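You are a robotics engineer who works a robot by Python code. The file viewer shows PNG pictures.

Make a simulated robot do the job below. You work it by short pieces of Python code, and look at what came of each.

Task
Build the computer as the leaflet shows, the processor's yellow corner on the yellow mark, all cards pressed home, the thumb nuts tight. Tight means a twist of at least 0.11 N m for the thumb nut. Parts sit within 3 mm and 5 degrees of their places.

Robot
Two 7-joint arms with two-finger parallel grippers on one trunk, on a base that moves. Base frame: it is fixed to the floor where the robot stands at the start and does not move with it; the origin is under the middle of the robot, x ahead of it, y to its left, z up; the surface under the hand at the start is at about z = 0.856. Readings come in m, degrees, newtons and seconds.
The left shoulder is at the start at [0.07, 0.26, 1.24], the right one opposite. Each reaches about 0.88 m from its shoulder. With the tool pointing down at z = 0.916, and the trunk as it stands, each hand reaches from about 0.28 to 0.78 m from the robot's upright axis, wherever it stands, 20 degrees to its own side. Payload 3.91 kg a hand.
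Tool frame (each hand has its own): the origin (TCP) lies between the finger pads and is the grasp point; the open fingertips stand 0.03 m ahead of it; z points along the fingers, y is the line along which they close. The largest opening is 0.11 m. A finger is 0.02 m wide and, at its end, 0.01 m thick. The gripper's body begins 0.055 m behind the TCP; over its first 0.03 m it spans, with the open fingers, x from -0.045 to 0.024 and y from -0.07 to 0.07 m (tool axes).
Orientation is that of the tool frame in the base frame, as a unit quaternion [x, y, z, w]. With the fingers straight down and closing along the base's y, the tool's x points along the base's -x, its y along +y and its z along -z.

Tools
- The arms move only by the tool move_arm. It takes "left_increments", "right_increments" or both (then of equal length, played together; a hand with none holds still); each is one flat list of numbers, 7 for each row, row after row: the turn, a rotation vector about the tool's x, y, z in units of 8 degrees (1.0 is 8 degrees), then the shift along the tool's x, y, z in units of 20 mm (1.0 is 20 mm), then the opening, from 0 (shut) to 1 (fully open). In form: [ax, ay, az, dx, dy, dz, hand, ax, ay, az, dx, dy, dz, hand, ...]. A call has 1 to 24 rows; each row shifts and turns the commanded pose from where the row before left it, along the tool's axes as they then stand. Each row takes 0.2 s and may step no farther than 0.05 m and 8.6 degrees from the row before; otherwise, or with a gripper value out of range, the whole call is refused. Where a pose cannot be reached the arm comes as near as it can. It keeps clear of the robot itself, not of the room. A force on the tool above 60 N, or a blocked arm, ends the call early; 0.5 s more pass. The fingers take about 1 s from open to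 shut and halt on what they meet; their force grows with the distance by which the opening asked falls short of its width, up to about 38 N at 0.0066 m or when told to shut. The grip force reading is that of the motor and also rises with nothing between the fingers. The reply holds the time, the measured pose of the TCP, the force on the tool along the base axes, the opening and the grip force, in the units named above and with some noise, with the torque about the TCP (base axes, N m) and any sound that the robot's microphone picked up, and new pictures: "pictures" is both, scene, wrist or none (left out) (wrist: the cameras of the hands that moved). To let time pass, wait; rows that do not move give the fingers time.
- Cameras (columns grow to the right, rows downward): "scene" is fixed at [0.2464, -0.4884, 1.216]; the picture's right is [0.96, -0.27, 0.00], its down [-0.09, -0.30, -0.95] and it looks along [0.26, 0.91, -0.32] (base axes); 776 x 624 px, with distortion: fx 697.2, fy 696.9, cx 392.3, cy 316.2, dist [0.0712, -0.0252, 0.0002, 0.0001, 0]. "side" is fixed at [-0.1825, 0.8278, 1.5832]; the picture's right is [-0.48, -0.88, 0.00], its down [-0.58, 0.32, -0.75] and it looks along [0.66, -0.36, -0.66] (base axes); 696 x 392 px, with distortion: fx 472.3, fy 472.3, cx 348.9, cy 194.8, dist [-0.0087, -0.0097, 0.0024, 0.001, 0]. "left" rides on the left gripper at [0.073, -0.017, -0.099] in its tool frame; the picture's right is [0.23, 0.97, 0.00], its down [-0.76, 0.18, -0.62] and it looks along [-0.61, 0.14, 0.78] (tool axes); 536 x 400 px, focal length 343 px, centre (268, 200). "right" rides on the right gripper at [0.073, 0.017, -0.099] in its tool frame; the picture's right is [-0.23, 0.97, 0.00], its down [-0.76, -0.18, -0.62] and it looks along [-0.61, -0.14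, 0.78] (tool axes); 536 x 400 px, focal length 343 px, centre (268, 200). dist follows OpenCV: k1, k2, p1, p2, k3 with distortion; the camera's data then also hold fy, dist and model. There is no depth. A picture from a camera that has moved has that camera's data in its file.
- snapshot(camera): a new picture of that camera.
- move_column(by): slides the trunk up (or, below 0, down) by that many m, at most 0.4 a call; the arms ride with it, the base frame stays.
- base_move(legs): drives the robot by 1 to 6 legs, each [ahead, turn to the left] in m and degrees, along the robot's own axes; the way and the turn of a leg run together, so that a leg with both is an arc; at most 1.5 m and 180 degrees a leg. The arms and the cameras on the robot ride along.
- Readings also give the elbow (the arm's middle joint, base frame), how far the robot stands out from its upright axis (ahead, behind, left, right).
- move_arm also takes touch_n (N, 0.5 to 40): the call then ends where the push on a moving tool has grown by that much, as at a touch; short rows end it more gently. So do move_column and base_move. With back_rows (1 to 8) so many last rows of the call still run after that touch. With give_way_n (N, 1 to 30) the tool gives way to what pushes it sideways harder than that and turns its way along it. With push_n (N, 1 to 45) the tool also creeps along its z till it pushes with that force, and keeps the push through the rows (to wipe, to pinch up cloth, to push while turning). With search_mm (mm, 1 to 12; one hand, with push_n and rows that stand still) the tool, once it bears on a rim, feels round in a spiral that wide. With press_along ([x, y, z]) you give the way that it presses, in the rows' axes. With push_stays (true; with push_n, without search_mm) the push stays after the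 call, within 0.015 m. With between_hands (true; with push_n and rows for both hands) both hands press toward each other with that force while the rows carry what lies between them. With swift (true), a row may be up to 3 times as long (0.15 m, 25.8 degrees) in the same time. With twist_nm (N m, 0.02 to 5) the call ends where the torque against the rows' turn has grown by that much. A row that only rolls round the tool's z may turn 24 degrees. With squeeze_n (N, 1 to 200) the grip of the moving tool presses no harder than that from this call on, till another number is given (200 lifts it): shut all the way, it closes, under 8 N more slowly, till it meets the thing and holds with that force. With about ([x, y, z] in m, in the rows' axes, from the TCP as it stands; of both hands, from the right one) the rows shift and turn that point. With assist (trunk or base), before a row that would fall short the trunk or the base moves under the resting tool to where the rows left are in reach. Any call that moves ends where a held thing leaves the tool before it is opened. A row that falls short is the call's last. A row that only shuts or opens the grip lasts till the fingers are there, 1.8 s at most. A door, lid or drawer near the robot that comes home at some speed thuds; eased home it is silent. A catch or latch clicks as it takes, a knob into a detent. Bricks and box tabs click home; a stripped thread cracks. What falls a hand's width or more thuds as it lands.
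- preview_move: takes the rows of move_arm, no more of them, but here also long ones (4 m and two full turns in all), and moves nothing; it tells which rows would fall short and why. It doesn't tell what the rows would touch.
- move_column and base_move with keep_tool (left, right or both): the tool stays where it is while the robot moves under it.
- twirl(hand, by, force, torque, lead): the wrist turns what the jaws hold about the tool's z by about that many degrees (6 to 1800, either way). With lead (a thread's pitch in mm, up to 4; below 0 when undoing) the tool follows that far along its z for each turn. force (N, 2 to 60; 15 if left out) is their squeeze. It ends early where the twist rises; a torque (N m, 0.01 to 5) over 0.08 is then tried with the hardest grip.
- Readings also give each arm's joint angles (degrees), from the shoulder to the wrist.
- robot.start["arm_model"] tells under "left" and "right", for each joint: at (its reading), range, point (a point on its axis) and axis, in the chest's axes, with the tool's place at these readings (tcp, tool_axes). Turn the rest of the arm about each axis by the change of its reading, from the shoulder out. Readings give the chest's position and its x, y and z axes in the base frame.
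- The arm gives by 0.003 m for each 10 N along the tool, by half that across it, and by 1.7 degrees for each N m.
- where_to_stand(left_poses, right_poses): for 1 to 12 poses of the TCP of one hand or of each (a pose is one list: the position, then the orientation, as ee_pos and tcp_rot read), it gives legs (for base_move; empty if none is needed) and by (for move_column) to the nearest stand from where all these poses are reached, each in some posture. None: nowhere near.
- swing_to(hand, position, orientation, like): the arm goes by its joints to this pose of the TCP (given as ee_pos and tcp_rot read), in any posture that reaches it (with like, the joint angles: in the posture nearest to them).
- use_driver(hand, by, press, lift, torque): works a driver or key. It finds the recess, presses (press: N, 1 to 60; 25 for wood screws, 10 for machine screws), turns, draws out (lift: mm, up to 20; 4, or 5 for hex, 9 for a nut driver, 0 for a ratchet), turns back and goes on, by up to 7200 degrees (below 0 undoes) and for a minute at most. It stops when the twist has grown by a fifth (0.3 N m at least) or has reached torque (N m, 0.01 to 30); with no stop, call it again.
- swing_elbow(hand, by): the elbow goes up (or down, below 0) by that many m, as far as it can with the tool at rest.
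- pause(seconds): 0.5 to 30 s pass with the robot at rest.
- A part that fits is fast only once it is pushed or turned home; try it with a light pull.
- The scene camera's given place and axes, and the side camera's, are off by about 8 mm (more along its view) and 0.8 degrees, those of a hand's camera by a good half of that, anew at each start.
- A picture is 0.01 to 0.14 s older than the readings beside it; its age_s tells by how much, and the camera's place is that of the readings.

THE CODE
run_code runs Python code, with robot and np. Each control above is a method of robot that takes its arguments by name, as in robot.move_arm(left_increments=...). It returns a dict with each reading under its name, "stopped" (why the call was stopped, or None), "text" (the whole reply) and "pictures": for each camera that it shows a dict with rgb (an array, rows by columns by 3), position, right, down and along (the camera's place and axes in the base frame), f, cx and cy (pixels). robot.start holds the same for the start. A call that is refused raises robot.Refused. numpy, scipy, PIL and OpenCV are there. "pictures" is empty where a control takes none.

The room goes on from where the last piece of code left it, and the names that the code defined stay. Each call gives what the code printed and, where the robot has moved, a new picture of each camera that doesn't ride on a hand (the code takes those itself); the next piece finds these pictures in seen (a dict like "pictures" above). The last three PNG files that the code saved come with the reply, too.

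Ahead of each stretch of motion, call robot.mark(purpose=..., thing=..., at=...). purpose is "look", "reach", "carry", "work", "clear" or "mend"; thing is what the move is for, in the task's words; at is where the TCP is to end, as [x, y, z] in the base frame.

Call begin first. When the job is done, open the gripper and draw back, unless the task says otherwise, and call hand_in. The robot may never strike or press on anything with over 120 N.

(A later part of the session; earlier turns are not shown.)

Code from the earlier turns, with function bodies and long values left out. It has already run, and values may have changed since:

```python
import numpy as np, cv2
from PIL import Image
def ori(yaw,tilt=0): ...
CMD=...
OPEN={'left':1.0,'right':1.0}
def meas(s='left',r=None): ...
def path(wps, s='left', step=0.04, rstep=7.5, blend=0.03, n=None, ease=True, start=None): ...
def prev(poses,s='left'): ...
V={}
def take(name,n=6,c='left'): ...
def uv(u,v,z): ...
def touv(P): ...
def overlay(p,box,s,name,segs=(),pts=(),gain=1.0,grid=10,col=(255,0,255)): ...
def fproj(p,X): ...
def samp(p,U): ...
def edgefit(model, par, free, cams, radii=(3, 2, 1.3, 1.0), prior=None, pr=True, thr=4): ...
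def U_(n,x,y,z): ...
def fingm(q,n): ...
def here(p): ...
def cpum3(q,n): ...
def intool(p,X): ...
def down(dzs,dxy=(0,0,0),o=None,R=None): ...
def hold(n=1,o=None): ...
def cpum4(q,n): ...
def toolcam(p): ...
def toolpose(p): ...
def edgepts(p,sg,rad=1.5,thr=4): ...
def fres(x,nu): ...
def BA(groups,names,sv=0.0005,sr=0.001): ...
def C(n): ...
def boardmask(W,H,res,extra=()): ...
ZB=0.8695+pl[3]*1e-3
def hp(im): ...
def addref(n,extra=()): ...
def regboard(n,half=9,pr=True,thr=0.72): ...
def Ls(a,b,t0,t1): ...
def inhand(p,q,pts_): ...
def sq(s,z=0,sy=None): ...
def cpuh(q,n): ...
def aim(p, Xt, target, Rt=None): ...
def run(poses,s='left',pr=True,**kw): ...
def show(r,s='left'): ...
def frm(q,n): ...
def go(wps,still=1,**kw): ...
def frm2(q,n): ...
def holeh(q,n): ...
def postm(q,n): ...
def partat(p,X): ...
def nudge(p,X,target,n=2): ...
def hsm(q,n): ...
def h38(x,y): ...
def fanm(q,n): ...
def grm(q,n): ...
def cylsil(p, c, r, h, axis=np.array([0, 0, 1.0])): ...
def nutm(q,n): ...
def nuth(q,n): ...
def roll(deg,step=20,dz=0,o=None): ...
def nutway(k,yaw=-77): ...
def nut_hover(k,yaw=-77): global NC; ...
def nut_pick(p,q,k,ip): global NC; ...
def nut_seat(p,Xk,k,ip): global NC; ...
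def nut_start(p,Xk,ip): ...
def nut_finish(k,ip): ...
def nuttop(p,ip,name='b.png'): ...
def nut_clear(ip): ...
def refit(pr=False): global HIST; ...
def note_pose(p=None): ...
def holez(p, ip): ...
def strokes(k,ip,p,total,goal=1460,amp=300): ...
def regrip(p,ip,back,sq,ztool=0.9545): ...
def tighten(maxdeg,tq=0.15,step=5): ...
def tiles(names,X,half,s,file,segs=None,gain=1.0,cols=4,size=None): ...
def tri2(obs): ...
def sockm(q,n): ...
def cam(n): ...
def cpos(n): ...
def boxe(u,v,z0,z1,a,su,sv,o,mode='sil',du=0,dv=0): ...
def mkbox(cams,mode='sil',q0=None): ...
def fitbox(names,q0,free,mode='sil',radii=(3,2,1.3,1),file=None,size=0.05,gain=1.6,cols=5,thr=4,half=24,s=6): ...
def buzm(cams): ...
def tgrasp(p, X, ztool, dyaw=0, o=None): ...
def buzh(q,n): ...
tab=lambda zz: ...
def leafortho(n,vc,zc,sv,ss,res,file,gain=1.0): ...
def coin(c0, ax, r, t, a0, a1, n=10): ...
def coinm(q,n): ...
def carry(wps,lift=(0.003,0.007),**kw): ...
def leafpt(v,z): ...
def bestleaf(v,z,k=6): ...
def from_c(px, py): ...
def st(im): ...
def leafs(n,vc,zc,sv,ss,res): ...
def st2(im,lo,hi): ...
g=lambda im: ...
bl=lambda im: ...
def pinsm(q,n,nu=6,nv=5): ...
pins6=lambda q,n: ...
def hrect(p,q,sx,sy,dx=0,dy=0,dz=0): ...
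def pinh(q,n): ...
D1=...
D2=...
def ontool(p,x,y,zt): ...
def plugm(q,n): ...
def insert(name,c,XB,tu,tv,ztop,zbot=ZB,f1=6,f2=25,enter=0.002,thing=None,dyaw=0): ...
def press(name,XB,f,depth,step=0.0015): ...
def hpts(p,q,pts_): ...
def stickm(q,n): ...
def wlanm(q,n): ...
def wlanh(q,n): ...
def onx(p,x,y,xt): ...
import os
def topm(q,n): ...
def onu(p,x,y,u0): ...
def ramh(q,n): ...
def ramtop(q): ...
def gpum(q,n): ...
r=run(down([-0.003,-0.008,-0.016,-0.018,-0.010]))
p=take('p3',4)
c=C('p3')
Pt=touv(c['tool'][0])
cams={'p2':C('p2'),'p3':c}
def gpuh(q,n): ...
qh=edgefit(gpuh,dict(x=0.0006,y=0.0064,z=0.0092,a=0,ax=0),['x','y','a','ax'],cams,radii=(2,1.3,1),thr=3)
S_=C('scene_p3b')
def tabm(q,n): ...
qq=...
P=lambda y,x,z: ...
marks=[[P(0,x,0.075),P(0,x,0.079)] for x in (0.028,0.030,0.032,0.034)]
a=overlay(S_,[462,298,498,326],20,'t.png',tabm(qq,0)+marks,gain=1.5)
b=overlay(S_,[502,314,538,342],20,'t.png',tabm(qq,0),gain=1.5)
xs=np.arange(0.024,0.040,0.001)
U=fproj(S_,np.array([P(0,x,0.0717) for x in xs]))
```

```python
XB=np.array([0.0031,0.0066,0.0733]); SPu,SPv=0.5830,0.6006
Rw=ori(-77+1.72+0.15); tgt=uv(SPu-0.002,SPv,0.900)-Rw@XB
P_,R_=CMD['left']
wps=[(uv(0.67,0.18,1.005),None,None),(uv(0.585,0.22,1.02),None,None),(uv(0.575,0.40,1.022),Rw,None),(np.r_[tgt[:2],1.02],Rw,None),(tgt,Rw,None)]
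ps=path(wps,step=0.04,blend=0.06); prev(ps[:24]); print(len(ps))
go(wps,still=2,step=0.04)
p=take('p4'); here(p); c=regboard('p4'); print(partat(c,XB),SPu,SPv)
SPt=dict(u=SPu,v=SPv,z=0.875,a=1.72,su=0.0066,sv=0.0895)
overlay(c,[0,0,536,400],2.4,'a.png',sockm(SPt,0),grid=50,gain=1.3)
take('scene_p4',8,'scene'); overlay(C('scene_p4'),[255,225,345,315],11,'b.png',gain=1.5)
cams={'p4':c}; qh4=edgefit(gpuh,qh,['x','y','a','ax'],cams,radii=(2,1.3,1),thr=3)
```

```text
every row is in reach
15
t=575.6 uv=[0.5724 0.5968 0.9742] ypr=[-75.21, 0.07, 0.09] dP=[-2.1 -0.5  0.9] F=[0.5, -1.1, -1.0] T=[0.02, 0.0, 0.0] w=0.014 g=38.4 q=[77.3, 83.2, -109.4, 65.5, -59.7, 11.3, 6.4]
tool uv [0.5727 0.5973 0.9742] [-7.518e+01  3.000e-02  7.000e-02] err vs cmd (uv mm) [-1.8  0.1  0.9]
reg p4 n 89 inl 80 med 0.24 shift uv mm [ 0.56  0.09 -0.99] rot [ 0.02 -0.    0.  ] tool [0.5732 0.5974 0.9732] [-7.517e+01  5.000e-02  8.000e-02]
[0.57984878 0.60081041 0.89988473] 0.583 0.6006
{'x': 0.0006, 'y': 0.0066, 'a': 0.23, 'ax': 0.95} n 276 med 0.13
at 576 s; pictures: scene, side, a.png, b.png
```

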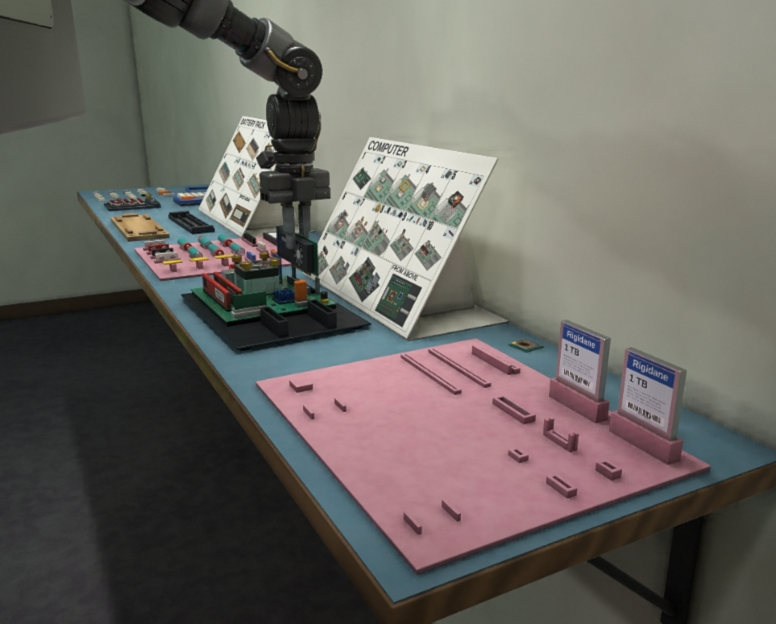

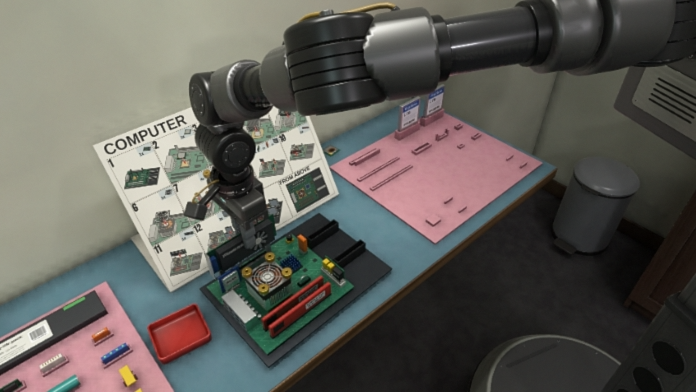

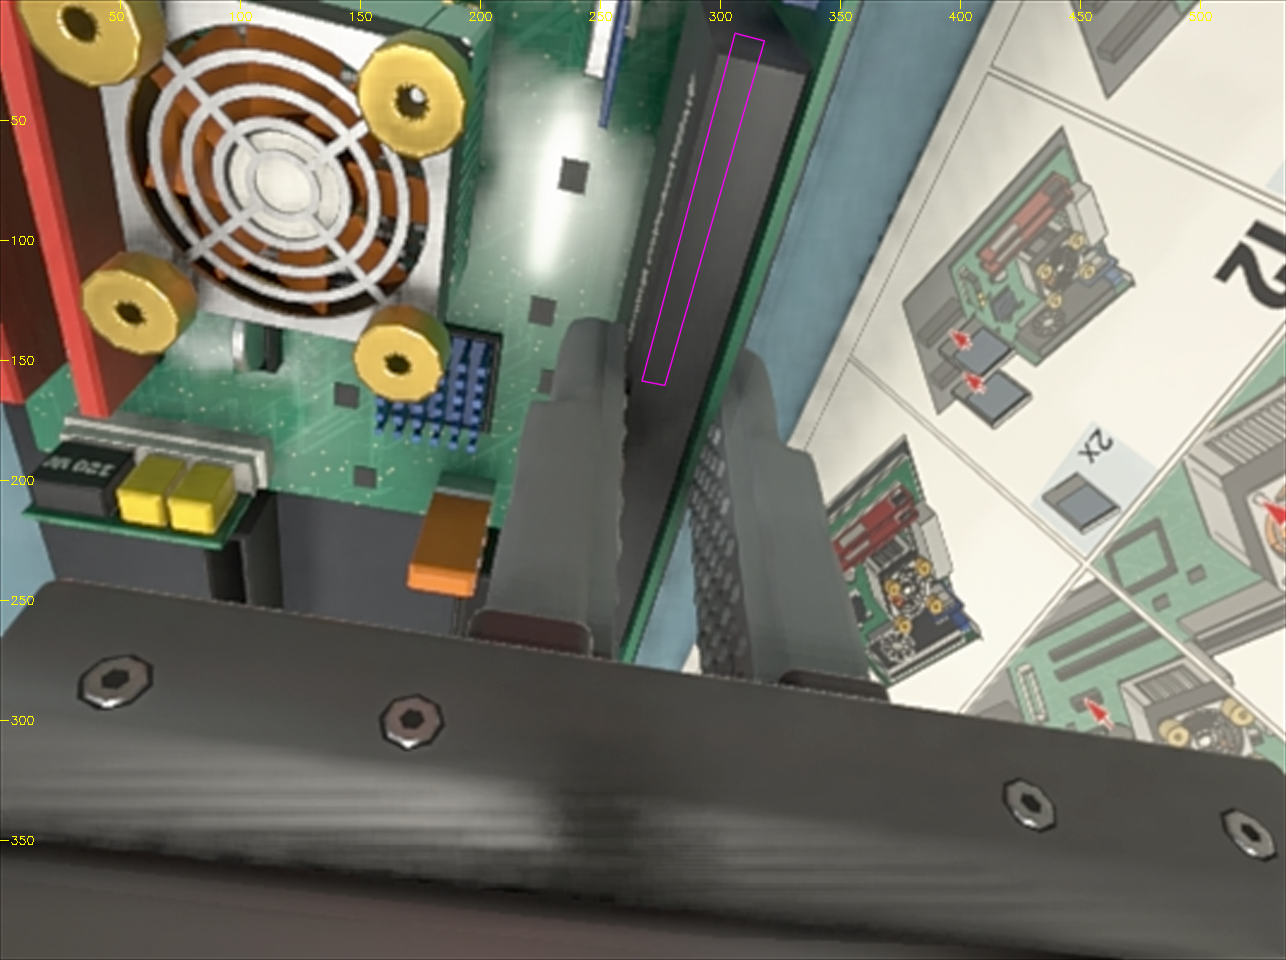

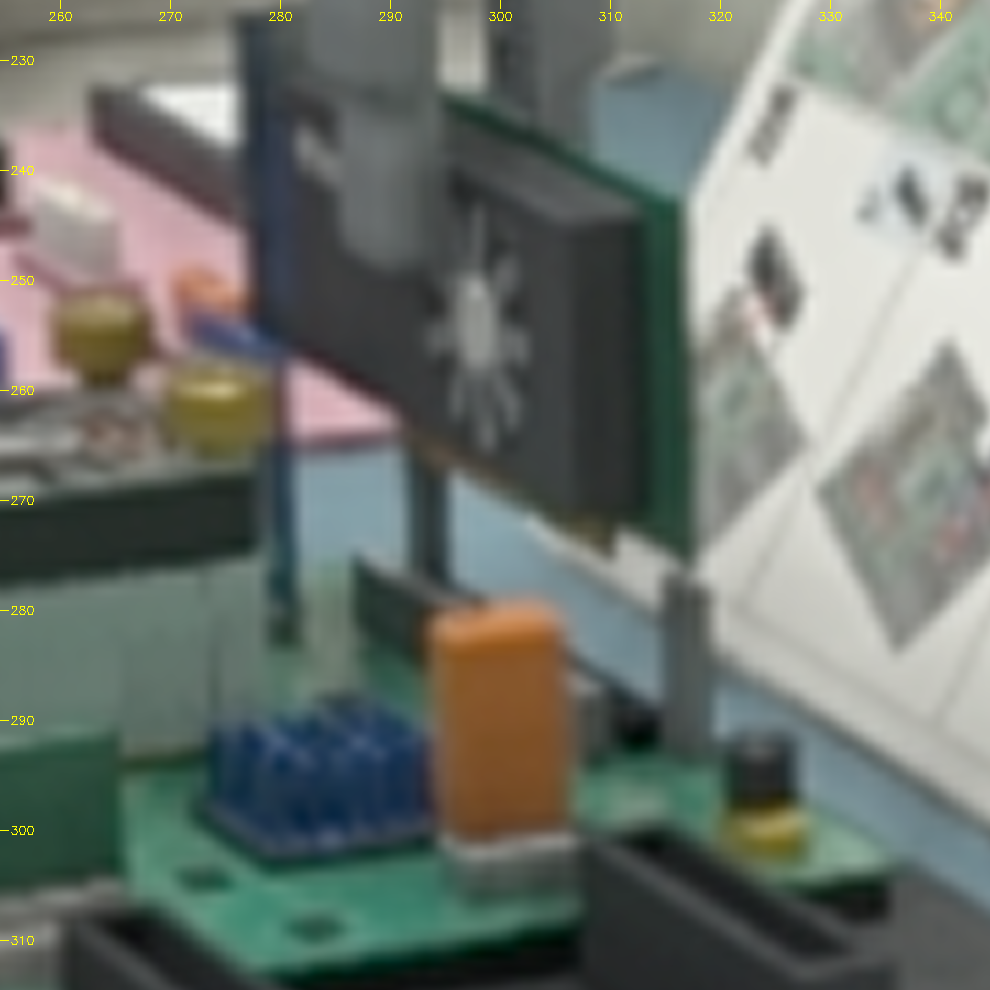

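```python
note_pose(V['p4'])
b=partat(c,XB); P_,R_=CMD['left']; o=OPEN['left']
d=np.array([SPu-0.0009,SPv,0.879])-b
ps=[(P_+uv(*(d*[fx,fx,fz])),R_,o) for fx,fz in [(0.7,0.12),(1,0.3),(1,0.55),(1,0.8),(1,1),(1,1)]]
r=run(ps,touch_n=5)
p=take('p5'); c=regboard('p5'); print(partat(c,XB),SPu,SPv)
take('scene_p5',8,'scene'); overlay(C('scene_p5'),[255,225,345,315],11,'b.png',gain=1.5)
```

```text
refit [-0.6 -0.   0.3] [ 0.04 -0.02  0.04]
t=577.1 uv=[0.5758 0.5974 0.954 ] ypr=[-75.14, -0.07, -0.09] dP=[-0.3  0.3  1.3] F=[0.3, -0.9, -1.7] T=[-0.01, -0.02, 0.01] w=0.014 g=38.0 q=[73.7, 81.0, -110.3, 63.2, -55.6, 13.2, 7.6]
reg p5 n 95 inl 75 med 0.26 shift uv mm [-0.4  -0.55 -0.68] rot [ 0.05  0.02 -0.04] tool [0.5761 0.5969 0.9531] [-7.515e+01 -2.000e-02 -2.000e-02]
[0.5825541  0.60014403 0.87976338] 0.583 0.6006
at 577 s; pictures: scene, side, b.png
```

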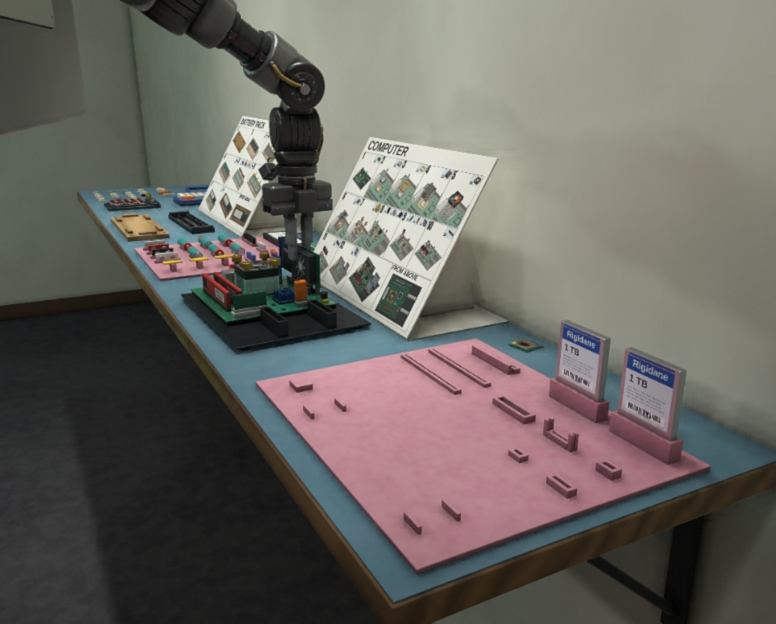

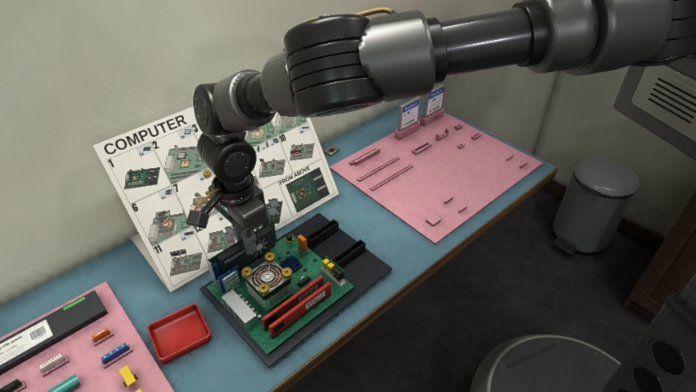

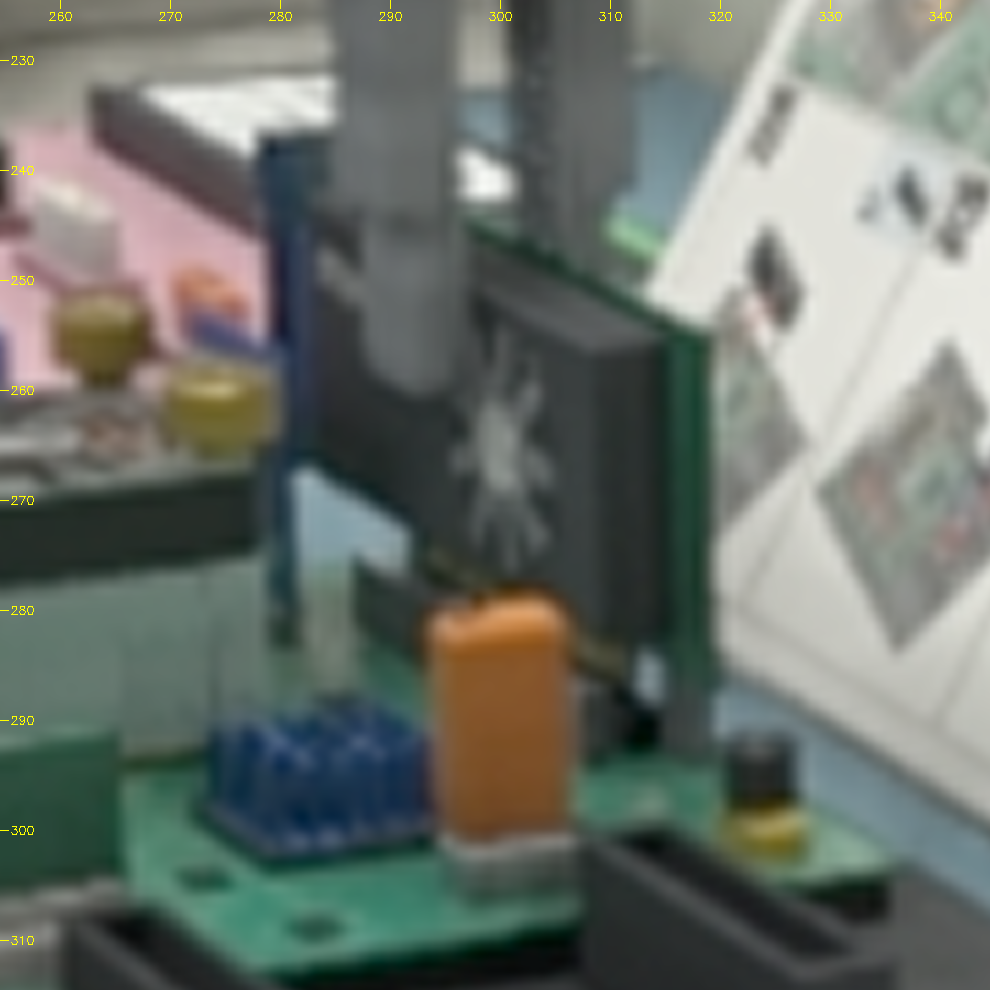

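```python
r,c,b=insert('p6',c,XB,SPu-0.0001,SPv,0.875,f1=10)
if 'snap' not in r['text'] and b[2]<0.875-0.002:
    robot.mark(purpose="work",thing="graphics card",at=uv(0.5766,0.5975,0.9417).tolist())
    r,c,b=press('p7',XB,24,b[2]-ZB,step=0.002)
take('scene_p7',8,'scene'); overlay(C('scene_p7'),[255,225,345,315],11,'b.png',gain=1.5)
cams={'p':c}; qh4=edgefit(gpuh,qh,['x','y','a','ax'],cams,radii=(2,1.3,1),thr=3)
```

```text
corr mm [0.35 0.46] to go 11.3
t=579.0 uv=[0.5767 0.5966 0.9485] ypr=[-75.3, 0.02, -0.16] dP=[ 0.2 -0.9  0. ] F=[-1.1, -0.7, -0.6] T=[-0.04, 0.02, 0.0] w=0.014 g=37.4 q=[72.7, 80.3, -110.3, 62.1, -54.9, 13.8, 7.6]
   > stopped in row 7 (left hand): the force on the tool changed by as much as was asked; the commanded pose now lies on the row's line, as far along as the tool got
reg p6 n 92 inl 77 med 0.29 shift uv mm [ 0.46 -0.16  0.05] rot [ 0.01  0.03 -0.01] tool [0.5769 0.5966 0.9489] [-75.2    0.08  -0.13]
bottom at [0.5832 0.6    0.8756] target 0.5829 0.6006
{'x': 0.0006, 'y': 0.0066, 'a': 0.15, 'ax': 0.7} n 260 med 0.13
at 579 s; pictures: scene, side, b.png
```

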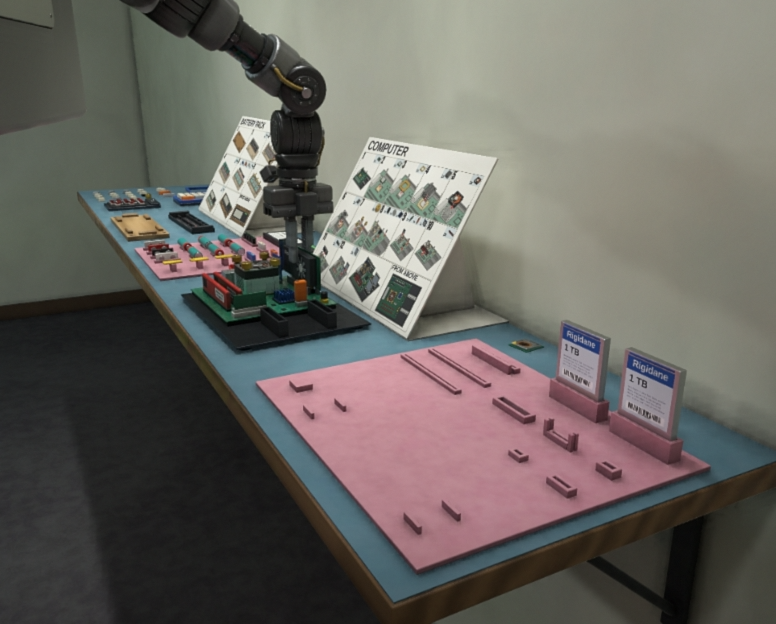

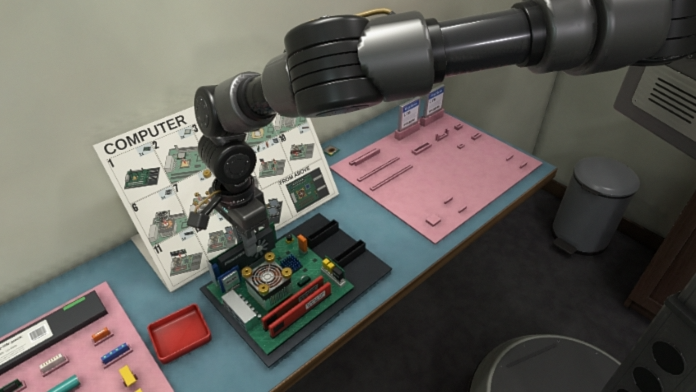

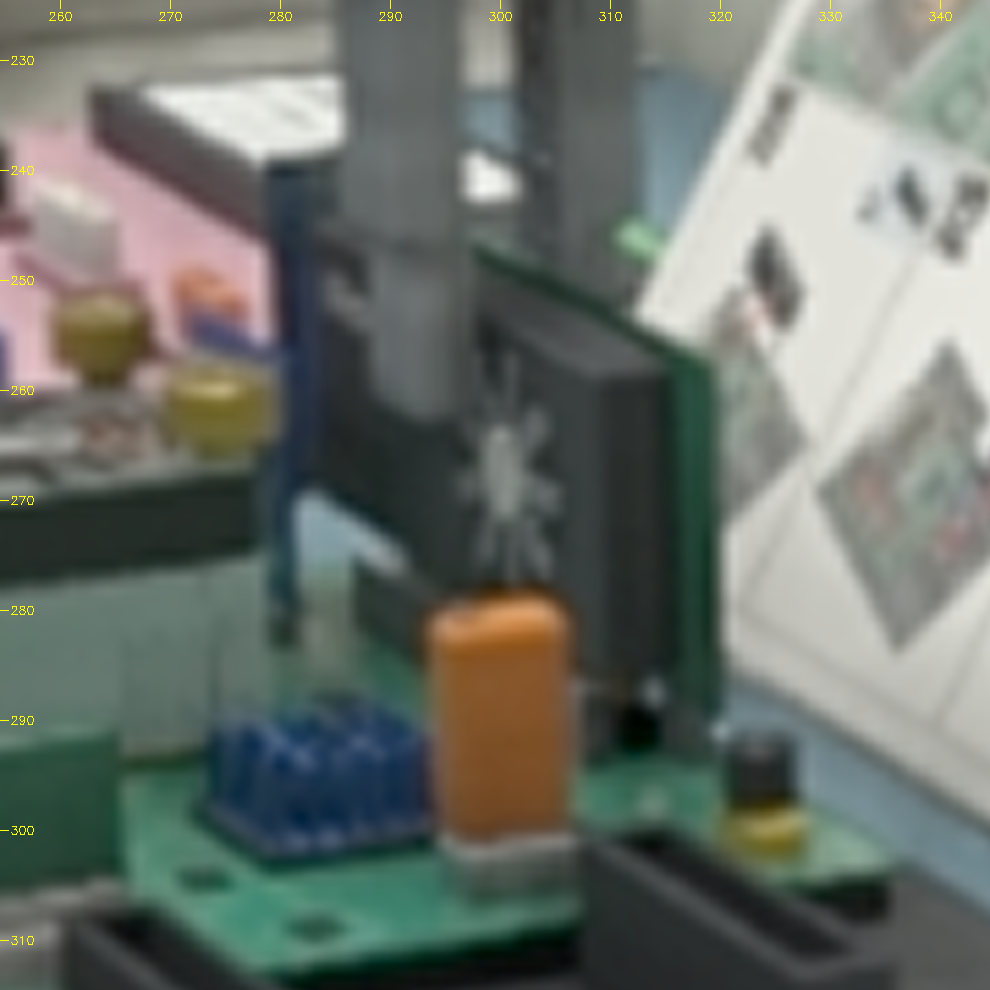

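```python
robot.mark(purpose="work",thing="graphics card",at=uv(0.5766,0.5975,0.9417).tolist())
r=run(down([-0.0003,0.001]+[0.0015]*9,dxy=uv(-0.0005,0.0010,0)),touch_n=12)
p=take('p7'); c=regboard('p7'); print('bottom at',partat(c,XB).round(4))
take('scene_p7',8,'scene'); overlay(C('scene_p7'),[255,225,345,315],11,'b.png',gain=1.5)
```

```text
t=581.0 uv=[0.5761 0.5965 0.9483] ypr=[-75.14, 0.03, 0.41] dP=[ 0.2 -2.   0. ] F=[1.0, -1.6, 1.7] T=[-0.03, -0.08, -0.01] w=0.014 g=38.6 q=[72.2, 80.5, -109.9, 62.4, -54.4, 13.7, 7.7]
   > stopped in row 7 (left hand): the force on the tool changed by as much as was asked; the commanded pose now lies on the row's line, as far along as the tool got
reg p7 n 89 inl 78 med 0.29 shift uv mm [-0.25  0.26  0.49] rot [ 0.    0.03 -0.04] tool [0.5762 0.5965 0.9489] [-75.21   0.09   0.28]
bottom at [0.5831 0.6    0.8756]
at 581 s; pictures: scene, side, b.png
```

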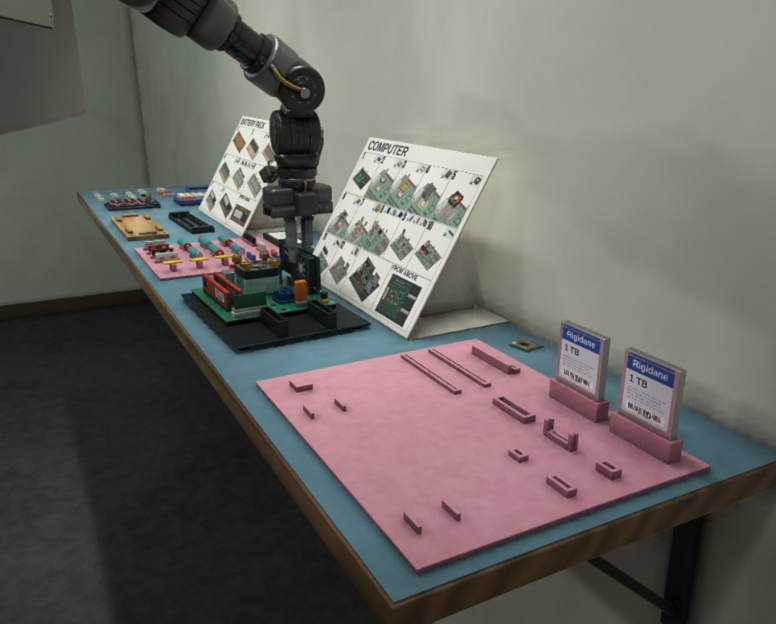

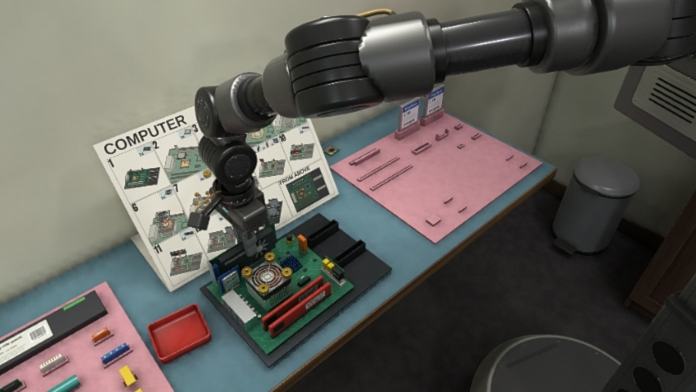

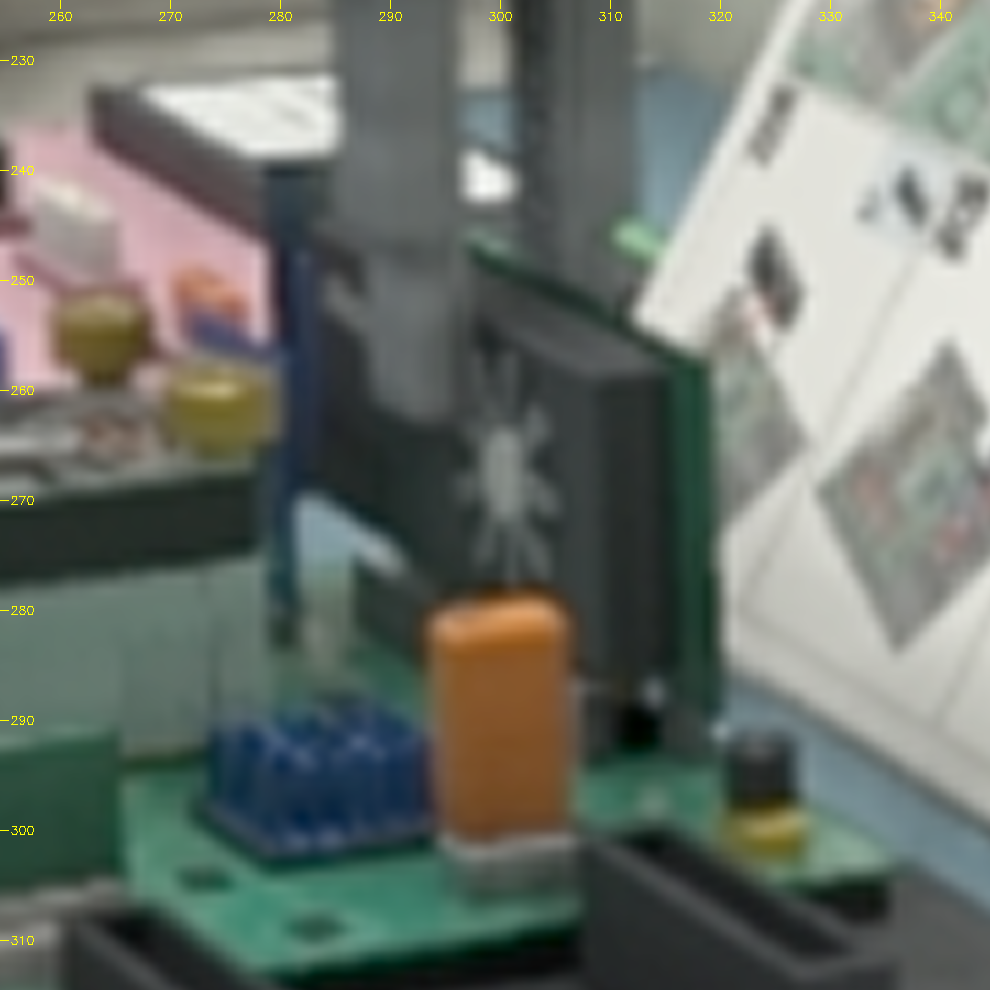

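```python
r=run(hold(2),push_n=24,search_mm=3)
HIST=[]
p=take('p8'); c=regboard('p8'); print('bottom at',partat(c,XB).round(4))
take('scene_p8',8,'scene'); overlay(C('scene_p8'),[255,225,345,315],11,'b.png',gain=1.5)
cams={'p':c}; qh4=edgefit(gpuh,qh,['x','y','a','ax'],cams,radii=(2,1.3,1),thr=3)
```

```text
t=598.0 uv=[0.5786 0.5952 0.9445] ypr=[-75.3, -0.2, -1.01] dP=[0. 0. 0.] F=[-2.8, -2.9, 3.7] T=[-0.06, 0.18, 0.03] w=0.014 g=38.0 q=[69.1, 78.8, -106.8, 59.1, -56.1, 15.0, 6.1]
   > the left tool went since the first touch: [0.0012, 0.0005, -0.0052]
   > heard: snap
   > stopped in row 2 (left hand): it sank and bears again, or is held from two sides; the commanded pose is now the measured one
reg p8 n 84 inl 70 med 0.29 shift uv mm [-0.7   0.61 -0.24] rot [-0.    0.01  0.  ] tool [0.5777 0.5967 0.9436] [-75.2   -0.23  -1.03]
bottom at [0.5828 0.5997 0.8702]
{'x': 0.0004, 'y': 0.0066, 'a': 0.2, 'ax': 0.92} n 275 med 0.13
at 598 s; pictures: scene, side, b.png
```

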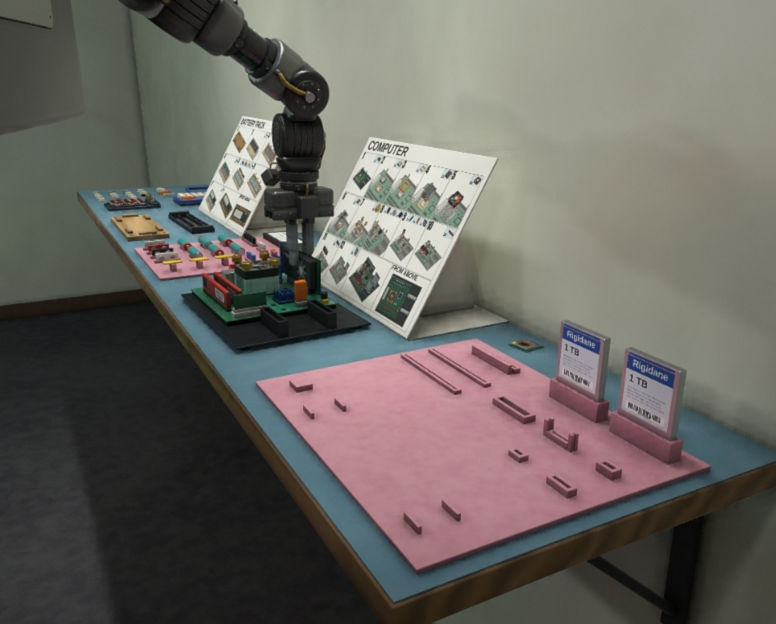

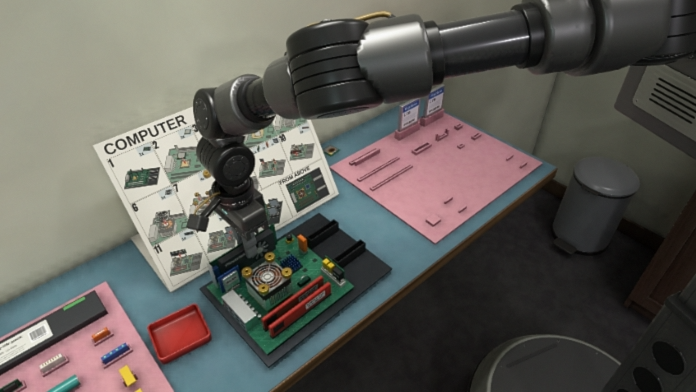

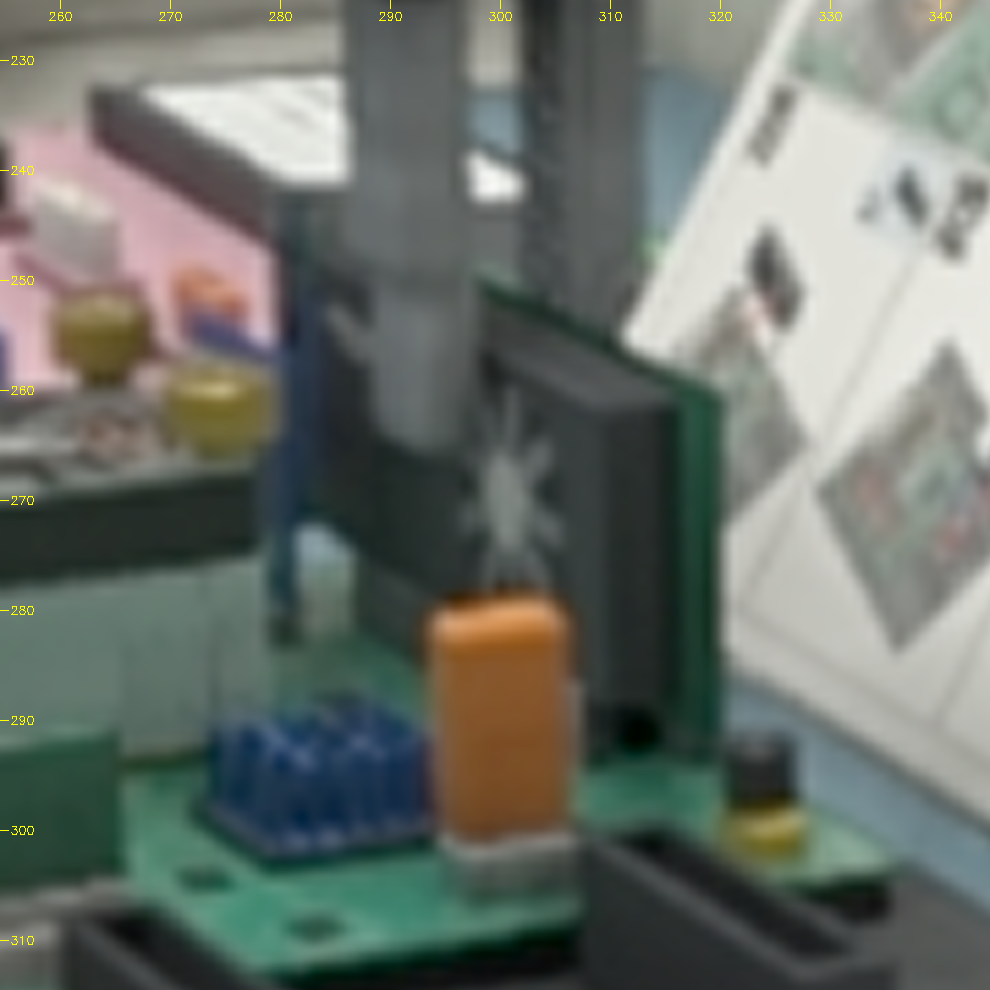

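```python
import inspect
print(meas())
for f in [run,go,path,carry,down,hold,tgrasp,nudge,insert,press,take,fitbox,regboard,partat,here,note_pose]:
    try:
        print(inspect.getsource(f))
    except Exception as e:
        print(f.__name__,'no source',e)
print(D1,D2)
```

```text
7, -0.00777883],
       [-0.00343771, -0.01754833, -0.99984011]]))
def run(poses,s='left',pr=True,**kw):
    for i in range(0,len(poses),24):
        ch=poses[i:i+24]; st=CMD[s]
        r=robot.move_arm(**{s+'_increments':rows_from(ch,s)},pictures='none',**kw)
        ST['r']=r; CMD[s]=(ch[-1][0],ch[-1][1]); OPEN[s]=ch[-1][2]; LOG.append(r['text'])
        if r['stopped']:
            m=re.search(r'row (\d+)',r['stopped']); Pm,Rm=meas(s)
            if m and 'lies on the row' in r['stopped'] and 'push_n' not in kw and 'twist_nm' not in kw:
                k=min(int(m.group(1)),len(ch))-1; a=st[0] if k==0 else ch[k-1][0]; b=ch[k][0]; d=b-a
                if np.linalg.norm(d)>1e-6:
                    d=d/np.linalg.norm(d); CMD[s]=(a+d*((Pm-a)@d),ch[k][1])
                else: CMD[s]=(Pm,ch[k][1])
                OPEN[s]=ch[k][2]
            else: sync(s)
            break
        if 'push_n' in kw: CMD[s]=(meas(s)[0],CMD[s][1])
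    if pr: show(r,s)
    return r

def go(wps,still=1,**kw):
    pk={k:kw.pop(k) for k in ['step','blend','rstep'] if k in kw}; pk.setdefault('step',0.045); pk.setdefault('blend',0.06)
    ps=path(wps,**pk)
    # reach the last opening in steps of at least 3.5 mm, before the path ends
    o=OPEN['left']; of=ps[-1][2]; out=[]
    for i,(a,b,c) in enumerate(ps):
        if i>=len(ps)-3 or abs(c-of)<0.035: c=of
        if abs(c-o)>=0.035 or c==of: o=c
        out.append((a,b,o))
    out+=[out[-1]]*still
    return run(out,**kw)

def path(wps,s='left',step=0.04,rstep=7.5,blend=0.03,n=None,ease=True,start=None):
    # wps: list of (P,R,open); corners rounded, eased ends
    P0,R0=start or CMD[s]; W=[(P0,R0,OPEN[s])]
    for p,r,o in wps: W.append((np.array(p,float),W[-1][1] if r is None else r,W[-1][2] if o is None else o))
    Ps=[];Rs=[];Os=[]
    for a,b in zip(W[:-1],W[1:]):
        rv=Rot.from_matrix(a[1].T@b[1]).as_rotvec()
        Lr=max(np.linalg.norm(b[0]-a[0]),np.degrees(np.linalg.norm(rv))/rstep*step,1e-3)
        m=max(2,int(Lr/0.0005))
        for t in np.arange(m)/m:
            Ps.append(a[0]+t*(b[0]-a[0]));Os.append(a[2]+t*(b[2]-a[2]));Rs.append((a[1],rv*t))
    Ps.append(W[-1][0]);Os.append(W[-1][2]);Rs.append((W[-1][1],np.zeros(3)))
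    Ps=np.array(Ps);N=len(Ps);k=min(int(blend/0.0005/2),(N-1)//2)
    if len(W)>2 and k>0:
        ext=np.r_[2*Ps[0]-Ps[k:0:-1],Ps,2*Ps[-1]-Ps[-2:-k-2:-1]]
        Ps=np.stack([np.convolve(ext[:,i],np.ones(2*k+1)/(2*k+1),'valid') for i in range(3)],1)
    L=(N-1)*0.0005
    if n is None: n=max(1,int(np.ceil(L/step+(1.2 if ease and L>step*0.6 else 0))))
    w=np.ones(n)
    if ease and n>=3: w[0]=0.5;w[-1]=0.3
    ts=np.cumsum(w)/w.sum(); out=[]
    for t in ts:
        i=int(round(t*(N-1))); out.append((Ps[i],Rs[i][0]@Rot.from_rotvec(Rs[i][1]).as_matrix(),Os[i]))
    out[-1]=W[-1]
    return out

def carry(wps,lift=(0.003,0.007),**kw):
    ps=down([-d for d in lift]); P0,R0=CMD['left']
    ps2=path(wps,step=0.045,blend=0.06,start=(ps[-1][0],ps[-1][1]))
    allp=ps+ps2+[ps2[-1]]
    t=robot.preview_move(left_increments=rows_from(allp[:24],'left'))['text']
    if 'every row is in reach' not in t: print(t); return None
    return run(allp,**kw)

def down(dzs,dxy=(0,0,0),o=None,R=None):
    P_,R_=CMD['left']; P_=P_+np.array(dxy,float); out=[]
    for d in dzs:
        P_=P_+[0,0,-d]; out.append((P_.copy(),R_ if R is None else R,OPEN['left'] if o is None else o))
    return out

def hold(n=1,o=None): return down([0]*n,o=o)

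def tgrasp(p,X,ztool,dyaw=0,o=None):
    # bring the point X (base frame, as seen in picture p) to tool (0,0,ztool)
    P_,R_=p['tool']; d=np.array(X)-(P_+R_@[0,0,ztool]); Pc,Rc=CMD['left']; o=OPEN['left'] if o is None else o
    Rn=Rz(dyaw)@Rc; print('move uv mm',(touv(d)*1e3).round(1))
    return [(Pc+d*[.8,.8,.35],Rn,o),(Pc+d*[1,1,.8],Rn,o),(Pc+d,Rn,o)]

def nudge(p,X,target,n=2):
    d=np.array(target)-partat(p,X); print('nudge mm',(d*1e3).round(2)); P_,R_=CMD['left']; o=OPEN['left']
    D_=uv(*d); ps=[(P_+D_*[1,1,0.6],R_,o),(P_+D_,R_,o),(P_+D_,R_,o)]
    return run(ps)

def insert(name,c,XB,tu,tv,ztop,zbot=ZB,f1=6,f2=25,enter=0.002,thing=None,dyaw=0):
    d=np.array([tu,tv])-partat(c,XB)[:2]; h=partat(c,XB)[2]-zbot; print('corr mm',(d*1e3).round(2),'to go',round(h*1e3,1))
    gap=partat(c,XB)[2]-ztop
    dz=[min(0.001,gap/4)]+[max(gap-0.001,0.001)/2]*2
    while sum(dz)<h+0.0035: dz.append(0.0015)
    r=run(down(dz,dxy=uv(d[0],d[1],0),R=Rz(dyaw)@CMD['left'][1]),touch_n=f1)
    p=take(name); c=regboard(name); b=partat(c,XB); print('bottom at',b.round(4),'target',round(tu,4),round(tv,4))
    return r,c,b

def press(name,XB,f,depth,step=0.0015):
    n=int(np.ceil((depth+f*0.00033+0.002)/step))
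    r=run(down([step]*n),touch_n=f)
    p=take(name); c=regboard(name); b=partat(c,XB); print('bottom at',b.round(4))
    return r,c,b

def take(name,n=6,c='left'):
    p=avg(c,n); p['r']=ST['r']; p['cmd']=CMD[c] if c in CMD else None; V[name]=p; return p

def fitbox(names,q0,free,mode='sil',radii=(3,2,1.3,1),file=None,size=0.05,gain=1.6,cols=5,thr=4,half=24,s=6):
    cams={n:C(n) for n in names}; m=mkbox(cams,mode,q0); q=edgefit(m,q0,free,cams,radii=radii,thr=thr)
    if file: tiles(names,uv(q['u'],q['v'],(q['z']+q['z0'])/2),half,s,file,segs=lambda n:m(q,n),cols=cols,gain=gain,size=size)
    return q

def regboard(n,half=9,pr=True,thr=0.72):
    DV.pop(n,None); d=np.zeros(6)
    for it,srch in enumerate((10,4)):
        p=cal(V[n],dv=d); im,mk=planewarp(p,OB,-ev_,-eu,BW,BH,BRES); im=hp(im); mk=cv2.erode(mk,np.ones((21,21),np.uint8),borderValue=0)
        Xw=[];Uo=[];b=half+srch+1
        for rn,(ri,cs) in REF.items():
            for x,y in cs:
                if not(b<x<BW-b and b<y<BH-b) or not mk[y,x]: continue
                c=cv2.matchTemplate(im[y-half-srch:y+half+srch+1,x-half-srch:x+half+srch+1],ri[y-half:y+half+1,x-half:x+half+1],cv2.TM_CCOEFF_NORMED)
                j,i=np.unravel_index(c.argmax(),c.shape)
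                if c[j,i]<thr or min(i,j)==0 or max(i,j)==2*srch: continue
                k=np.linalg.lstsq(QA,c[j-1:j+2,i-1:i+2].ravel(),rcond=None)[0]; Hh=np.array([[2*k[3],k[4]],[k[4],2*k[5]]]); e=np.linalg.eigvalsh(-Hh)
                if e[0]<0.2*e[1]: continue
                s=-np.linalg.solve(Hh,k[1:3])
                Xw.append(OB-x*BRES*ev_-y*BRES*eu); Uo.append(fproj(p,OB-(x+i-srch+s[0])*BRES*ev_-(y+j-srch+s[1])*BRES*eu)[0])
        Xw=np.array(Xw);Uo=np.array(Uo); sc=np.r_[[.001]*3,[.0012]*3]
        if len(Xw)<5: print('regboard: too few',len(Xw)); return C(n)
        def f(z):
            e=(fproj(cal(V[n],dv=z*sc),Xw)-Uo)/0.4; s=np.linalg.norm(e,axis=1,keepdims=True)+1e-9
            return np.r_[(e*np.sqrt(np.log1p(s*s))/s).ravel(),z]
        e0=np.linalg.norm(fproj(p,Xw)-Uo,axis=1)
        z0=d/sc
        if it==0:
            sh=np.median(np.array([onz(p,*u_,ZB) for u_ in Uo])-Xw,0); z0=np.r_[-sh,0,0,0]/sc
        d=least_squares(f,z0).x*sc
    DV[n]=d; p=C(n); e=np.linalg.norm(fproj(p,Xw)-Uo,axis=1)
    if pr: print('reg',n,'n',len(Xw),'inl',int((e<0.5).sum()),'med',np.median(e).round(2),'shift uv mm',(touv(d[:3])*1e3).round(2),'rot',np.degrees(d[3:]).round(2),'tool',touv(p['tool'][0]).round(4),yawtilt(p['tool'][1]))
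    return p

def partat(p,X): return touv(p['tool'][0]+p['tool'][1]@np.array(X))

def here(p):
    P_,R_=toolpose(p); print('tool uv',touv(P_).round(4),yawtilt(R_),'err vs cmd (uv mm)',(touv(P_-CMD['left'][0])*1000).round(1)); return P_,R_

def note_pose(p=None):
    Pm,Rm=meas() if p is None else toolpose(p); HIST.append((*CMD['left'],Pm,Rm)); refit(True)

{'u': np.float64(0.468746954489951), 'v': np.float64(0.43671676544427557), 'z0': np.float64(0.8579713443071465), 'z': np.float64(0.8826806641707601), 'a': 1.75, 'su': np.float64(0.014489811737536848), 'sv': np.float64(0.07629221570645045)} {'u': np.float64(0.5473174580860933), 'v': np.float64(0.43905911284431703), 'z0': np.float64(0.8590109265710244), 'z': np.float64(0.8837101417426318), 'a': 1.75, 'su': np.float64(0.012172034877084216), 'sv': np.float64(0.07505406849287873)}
at 598 s; pictures: none, as the robot has not moved
```

```python
print(list(V.keys()))
p=take('scene_g9',c='scene'); q=take('side_g9',c='side')
from PIL import Image
Image.fromarray(np.clip(p['rgb'],0,255).astype(np.uint8)).resize((1552,1248),Image.LANCZOS).save('a.png')
Image.fromarray(np.clip(q['rgb'],0,255).astype(np.uint8)).resize((1392,784),Image.LANCZOS).save('b.png')
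```

```text
['high', 'leaf0', 'b1', 'm1', 'm2', 'L0', 'scene', 'side', 'R0', 'm3', 'scene_m3', 'm3b', 'm4', 'scene_m4', 'm5', 'scene_m5', 'b2', 'scene_b2', 'b3', 'b4', 'b5', 'b6', 'f1', 'f2', 'f3', 'f4', 'f5', 'f6', 'h1', 'h2', 'scene_h2', 'h3', 'h4', 'h5', 'n1', 'n2', 'n3', 'n4', 'g1', 'g2', 'g3', 'g4', 'g5', 'g6', 'scene_g6', 'k1', 'k2', 'scene_k2', 'k3', 'k4', 'k5', 'k6', 'k7', 'scene_k7', 'k8', 'kB1', 'kB2', 'kB3', 'kB4', 'kB5', 'kB6', 'kB7', 'kB8', 'kC1', 'kC2', 'kC3', 'kC4', 'kC5', 'kC6', 'kC71', 'kC72', 'kC73', 'kC74', 'kC8', 'kD1', 'kD2', 'kD3', 'kD4', 'kD5', 'kD6', 'kD70', 'kD71', 'kD72', 'kD73', 'kD8', 'scene_s8', 'z1', 'z2', 'z3', 'z4', 't1', 'scene_t1', 't2', 't3', 'scene_t3', 't4', 'scene_t4', 't5', 'scene_t5', 'c1', 'c2', 'c3', 'c4', 'scene_c4', 'v1', 'v2', 'v3', 'v4', 'scene_v5', 'v5', 'v6', 'scene_v6', 'o1', 'o2', 'o3', 'scene_o3', 'o4', 'o5', 'o6', 'scene_o6', 'w1', 'w2', 'scene_w3', 'w3', 'w4', 'w5', 'w6', 'r1', 'r2', 'scene_r3', 'r3', 'side_r3', 'r4', 'r5', 'scene_r5', 's1', 's2', 's4', 'scene_s4', 's5', 'scene_s5', 'side_s5', 's6', 'scene_s6', 'p1', 'p2', 'scene_p3', 'p3', 'scene_p3b', 'p4', 'scene_p4', 'p5', 'scene_p5', 'p6', 'scene_p7', 'p7', 'p8', 'scene_p8']
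at 598 s; pictures: a.png, b.png
```

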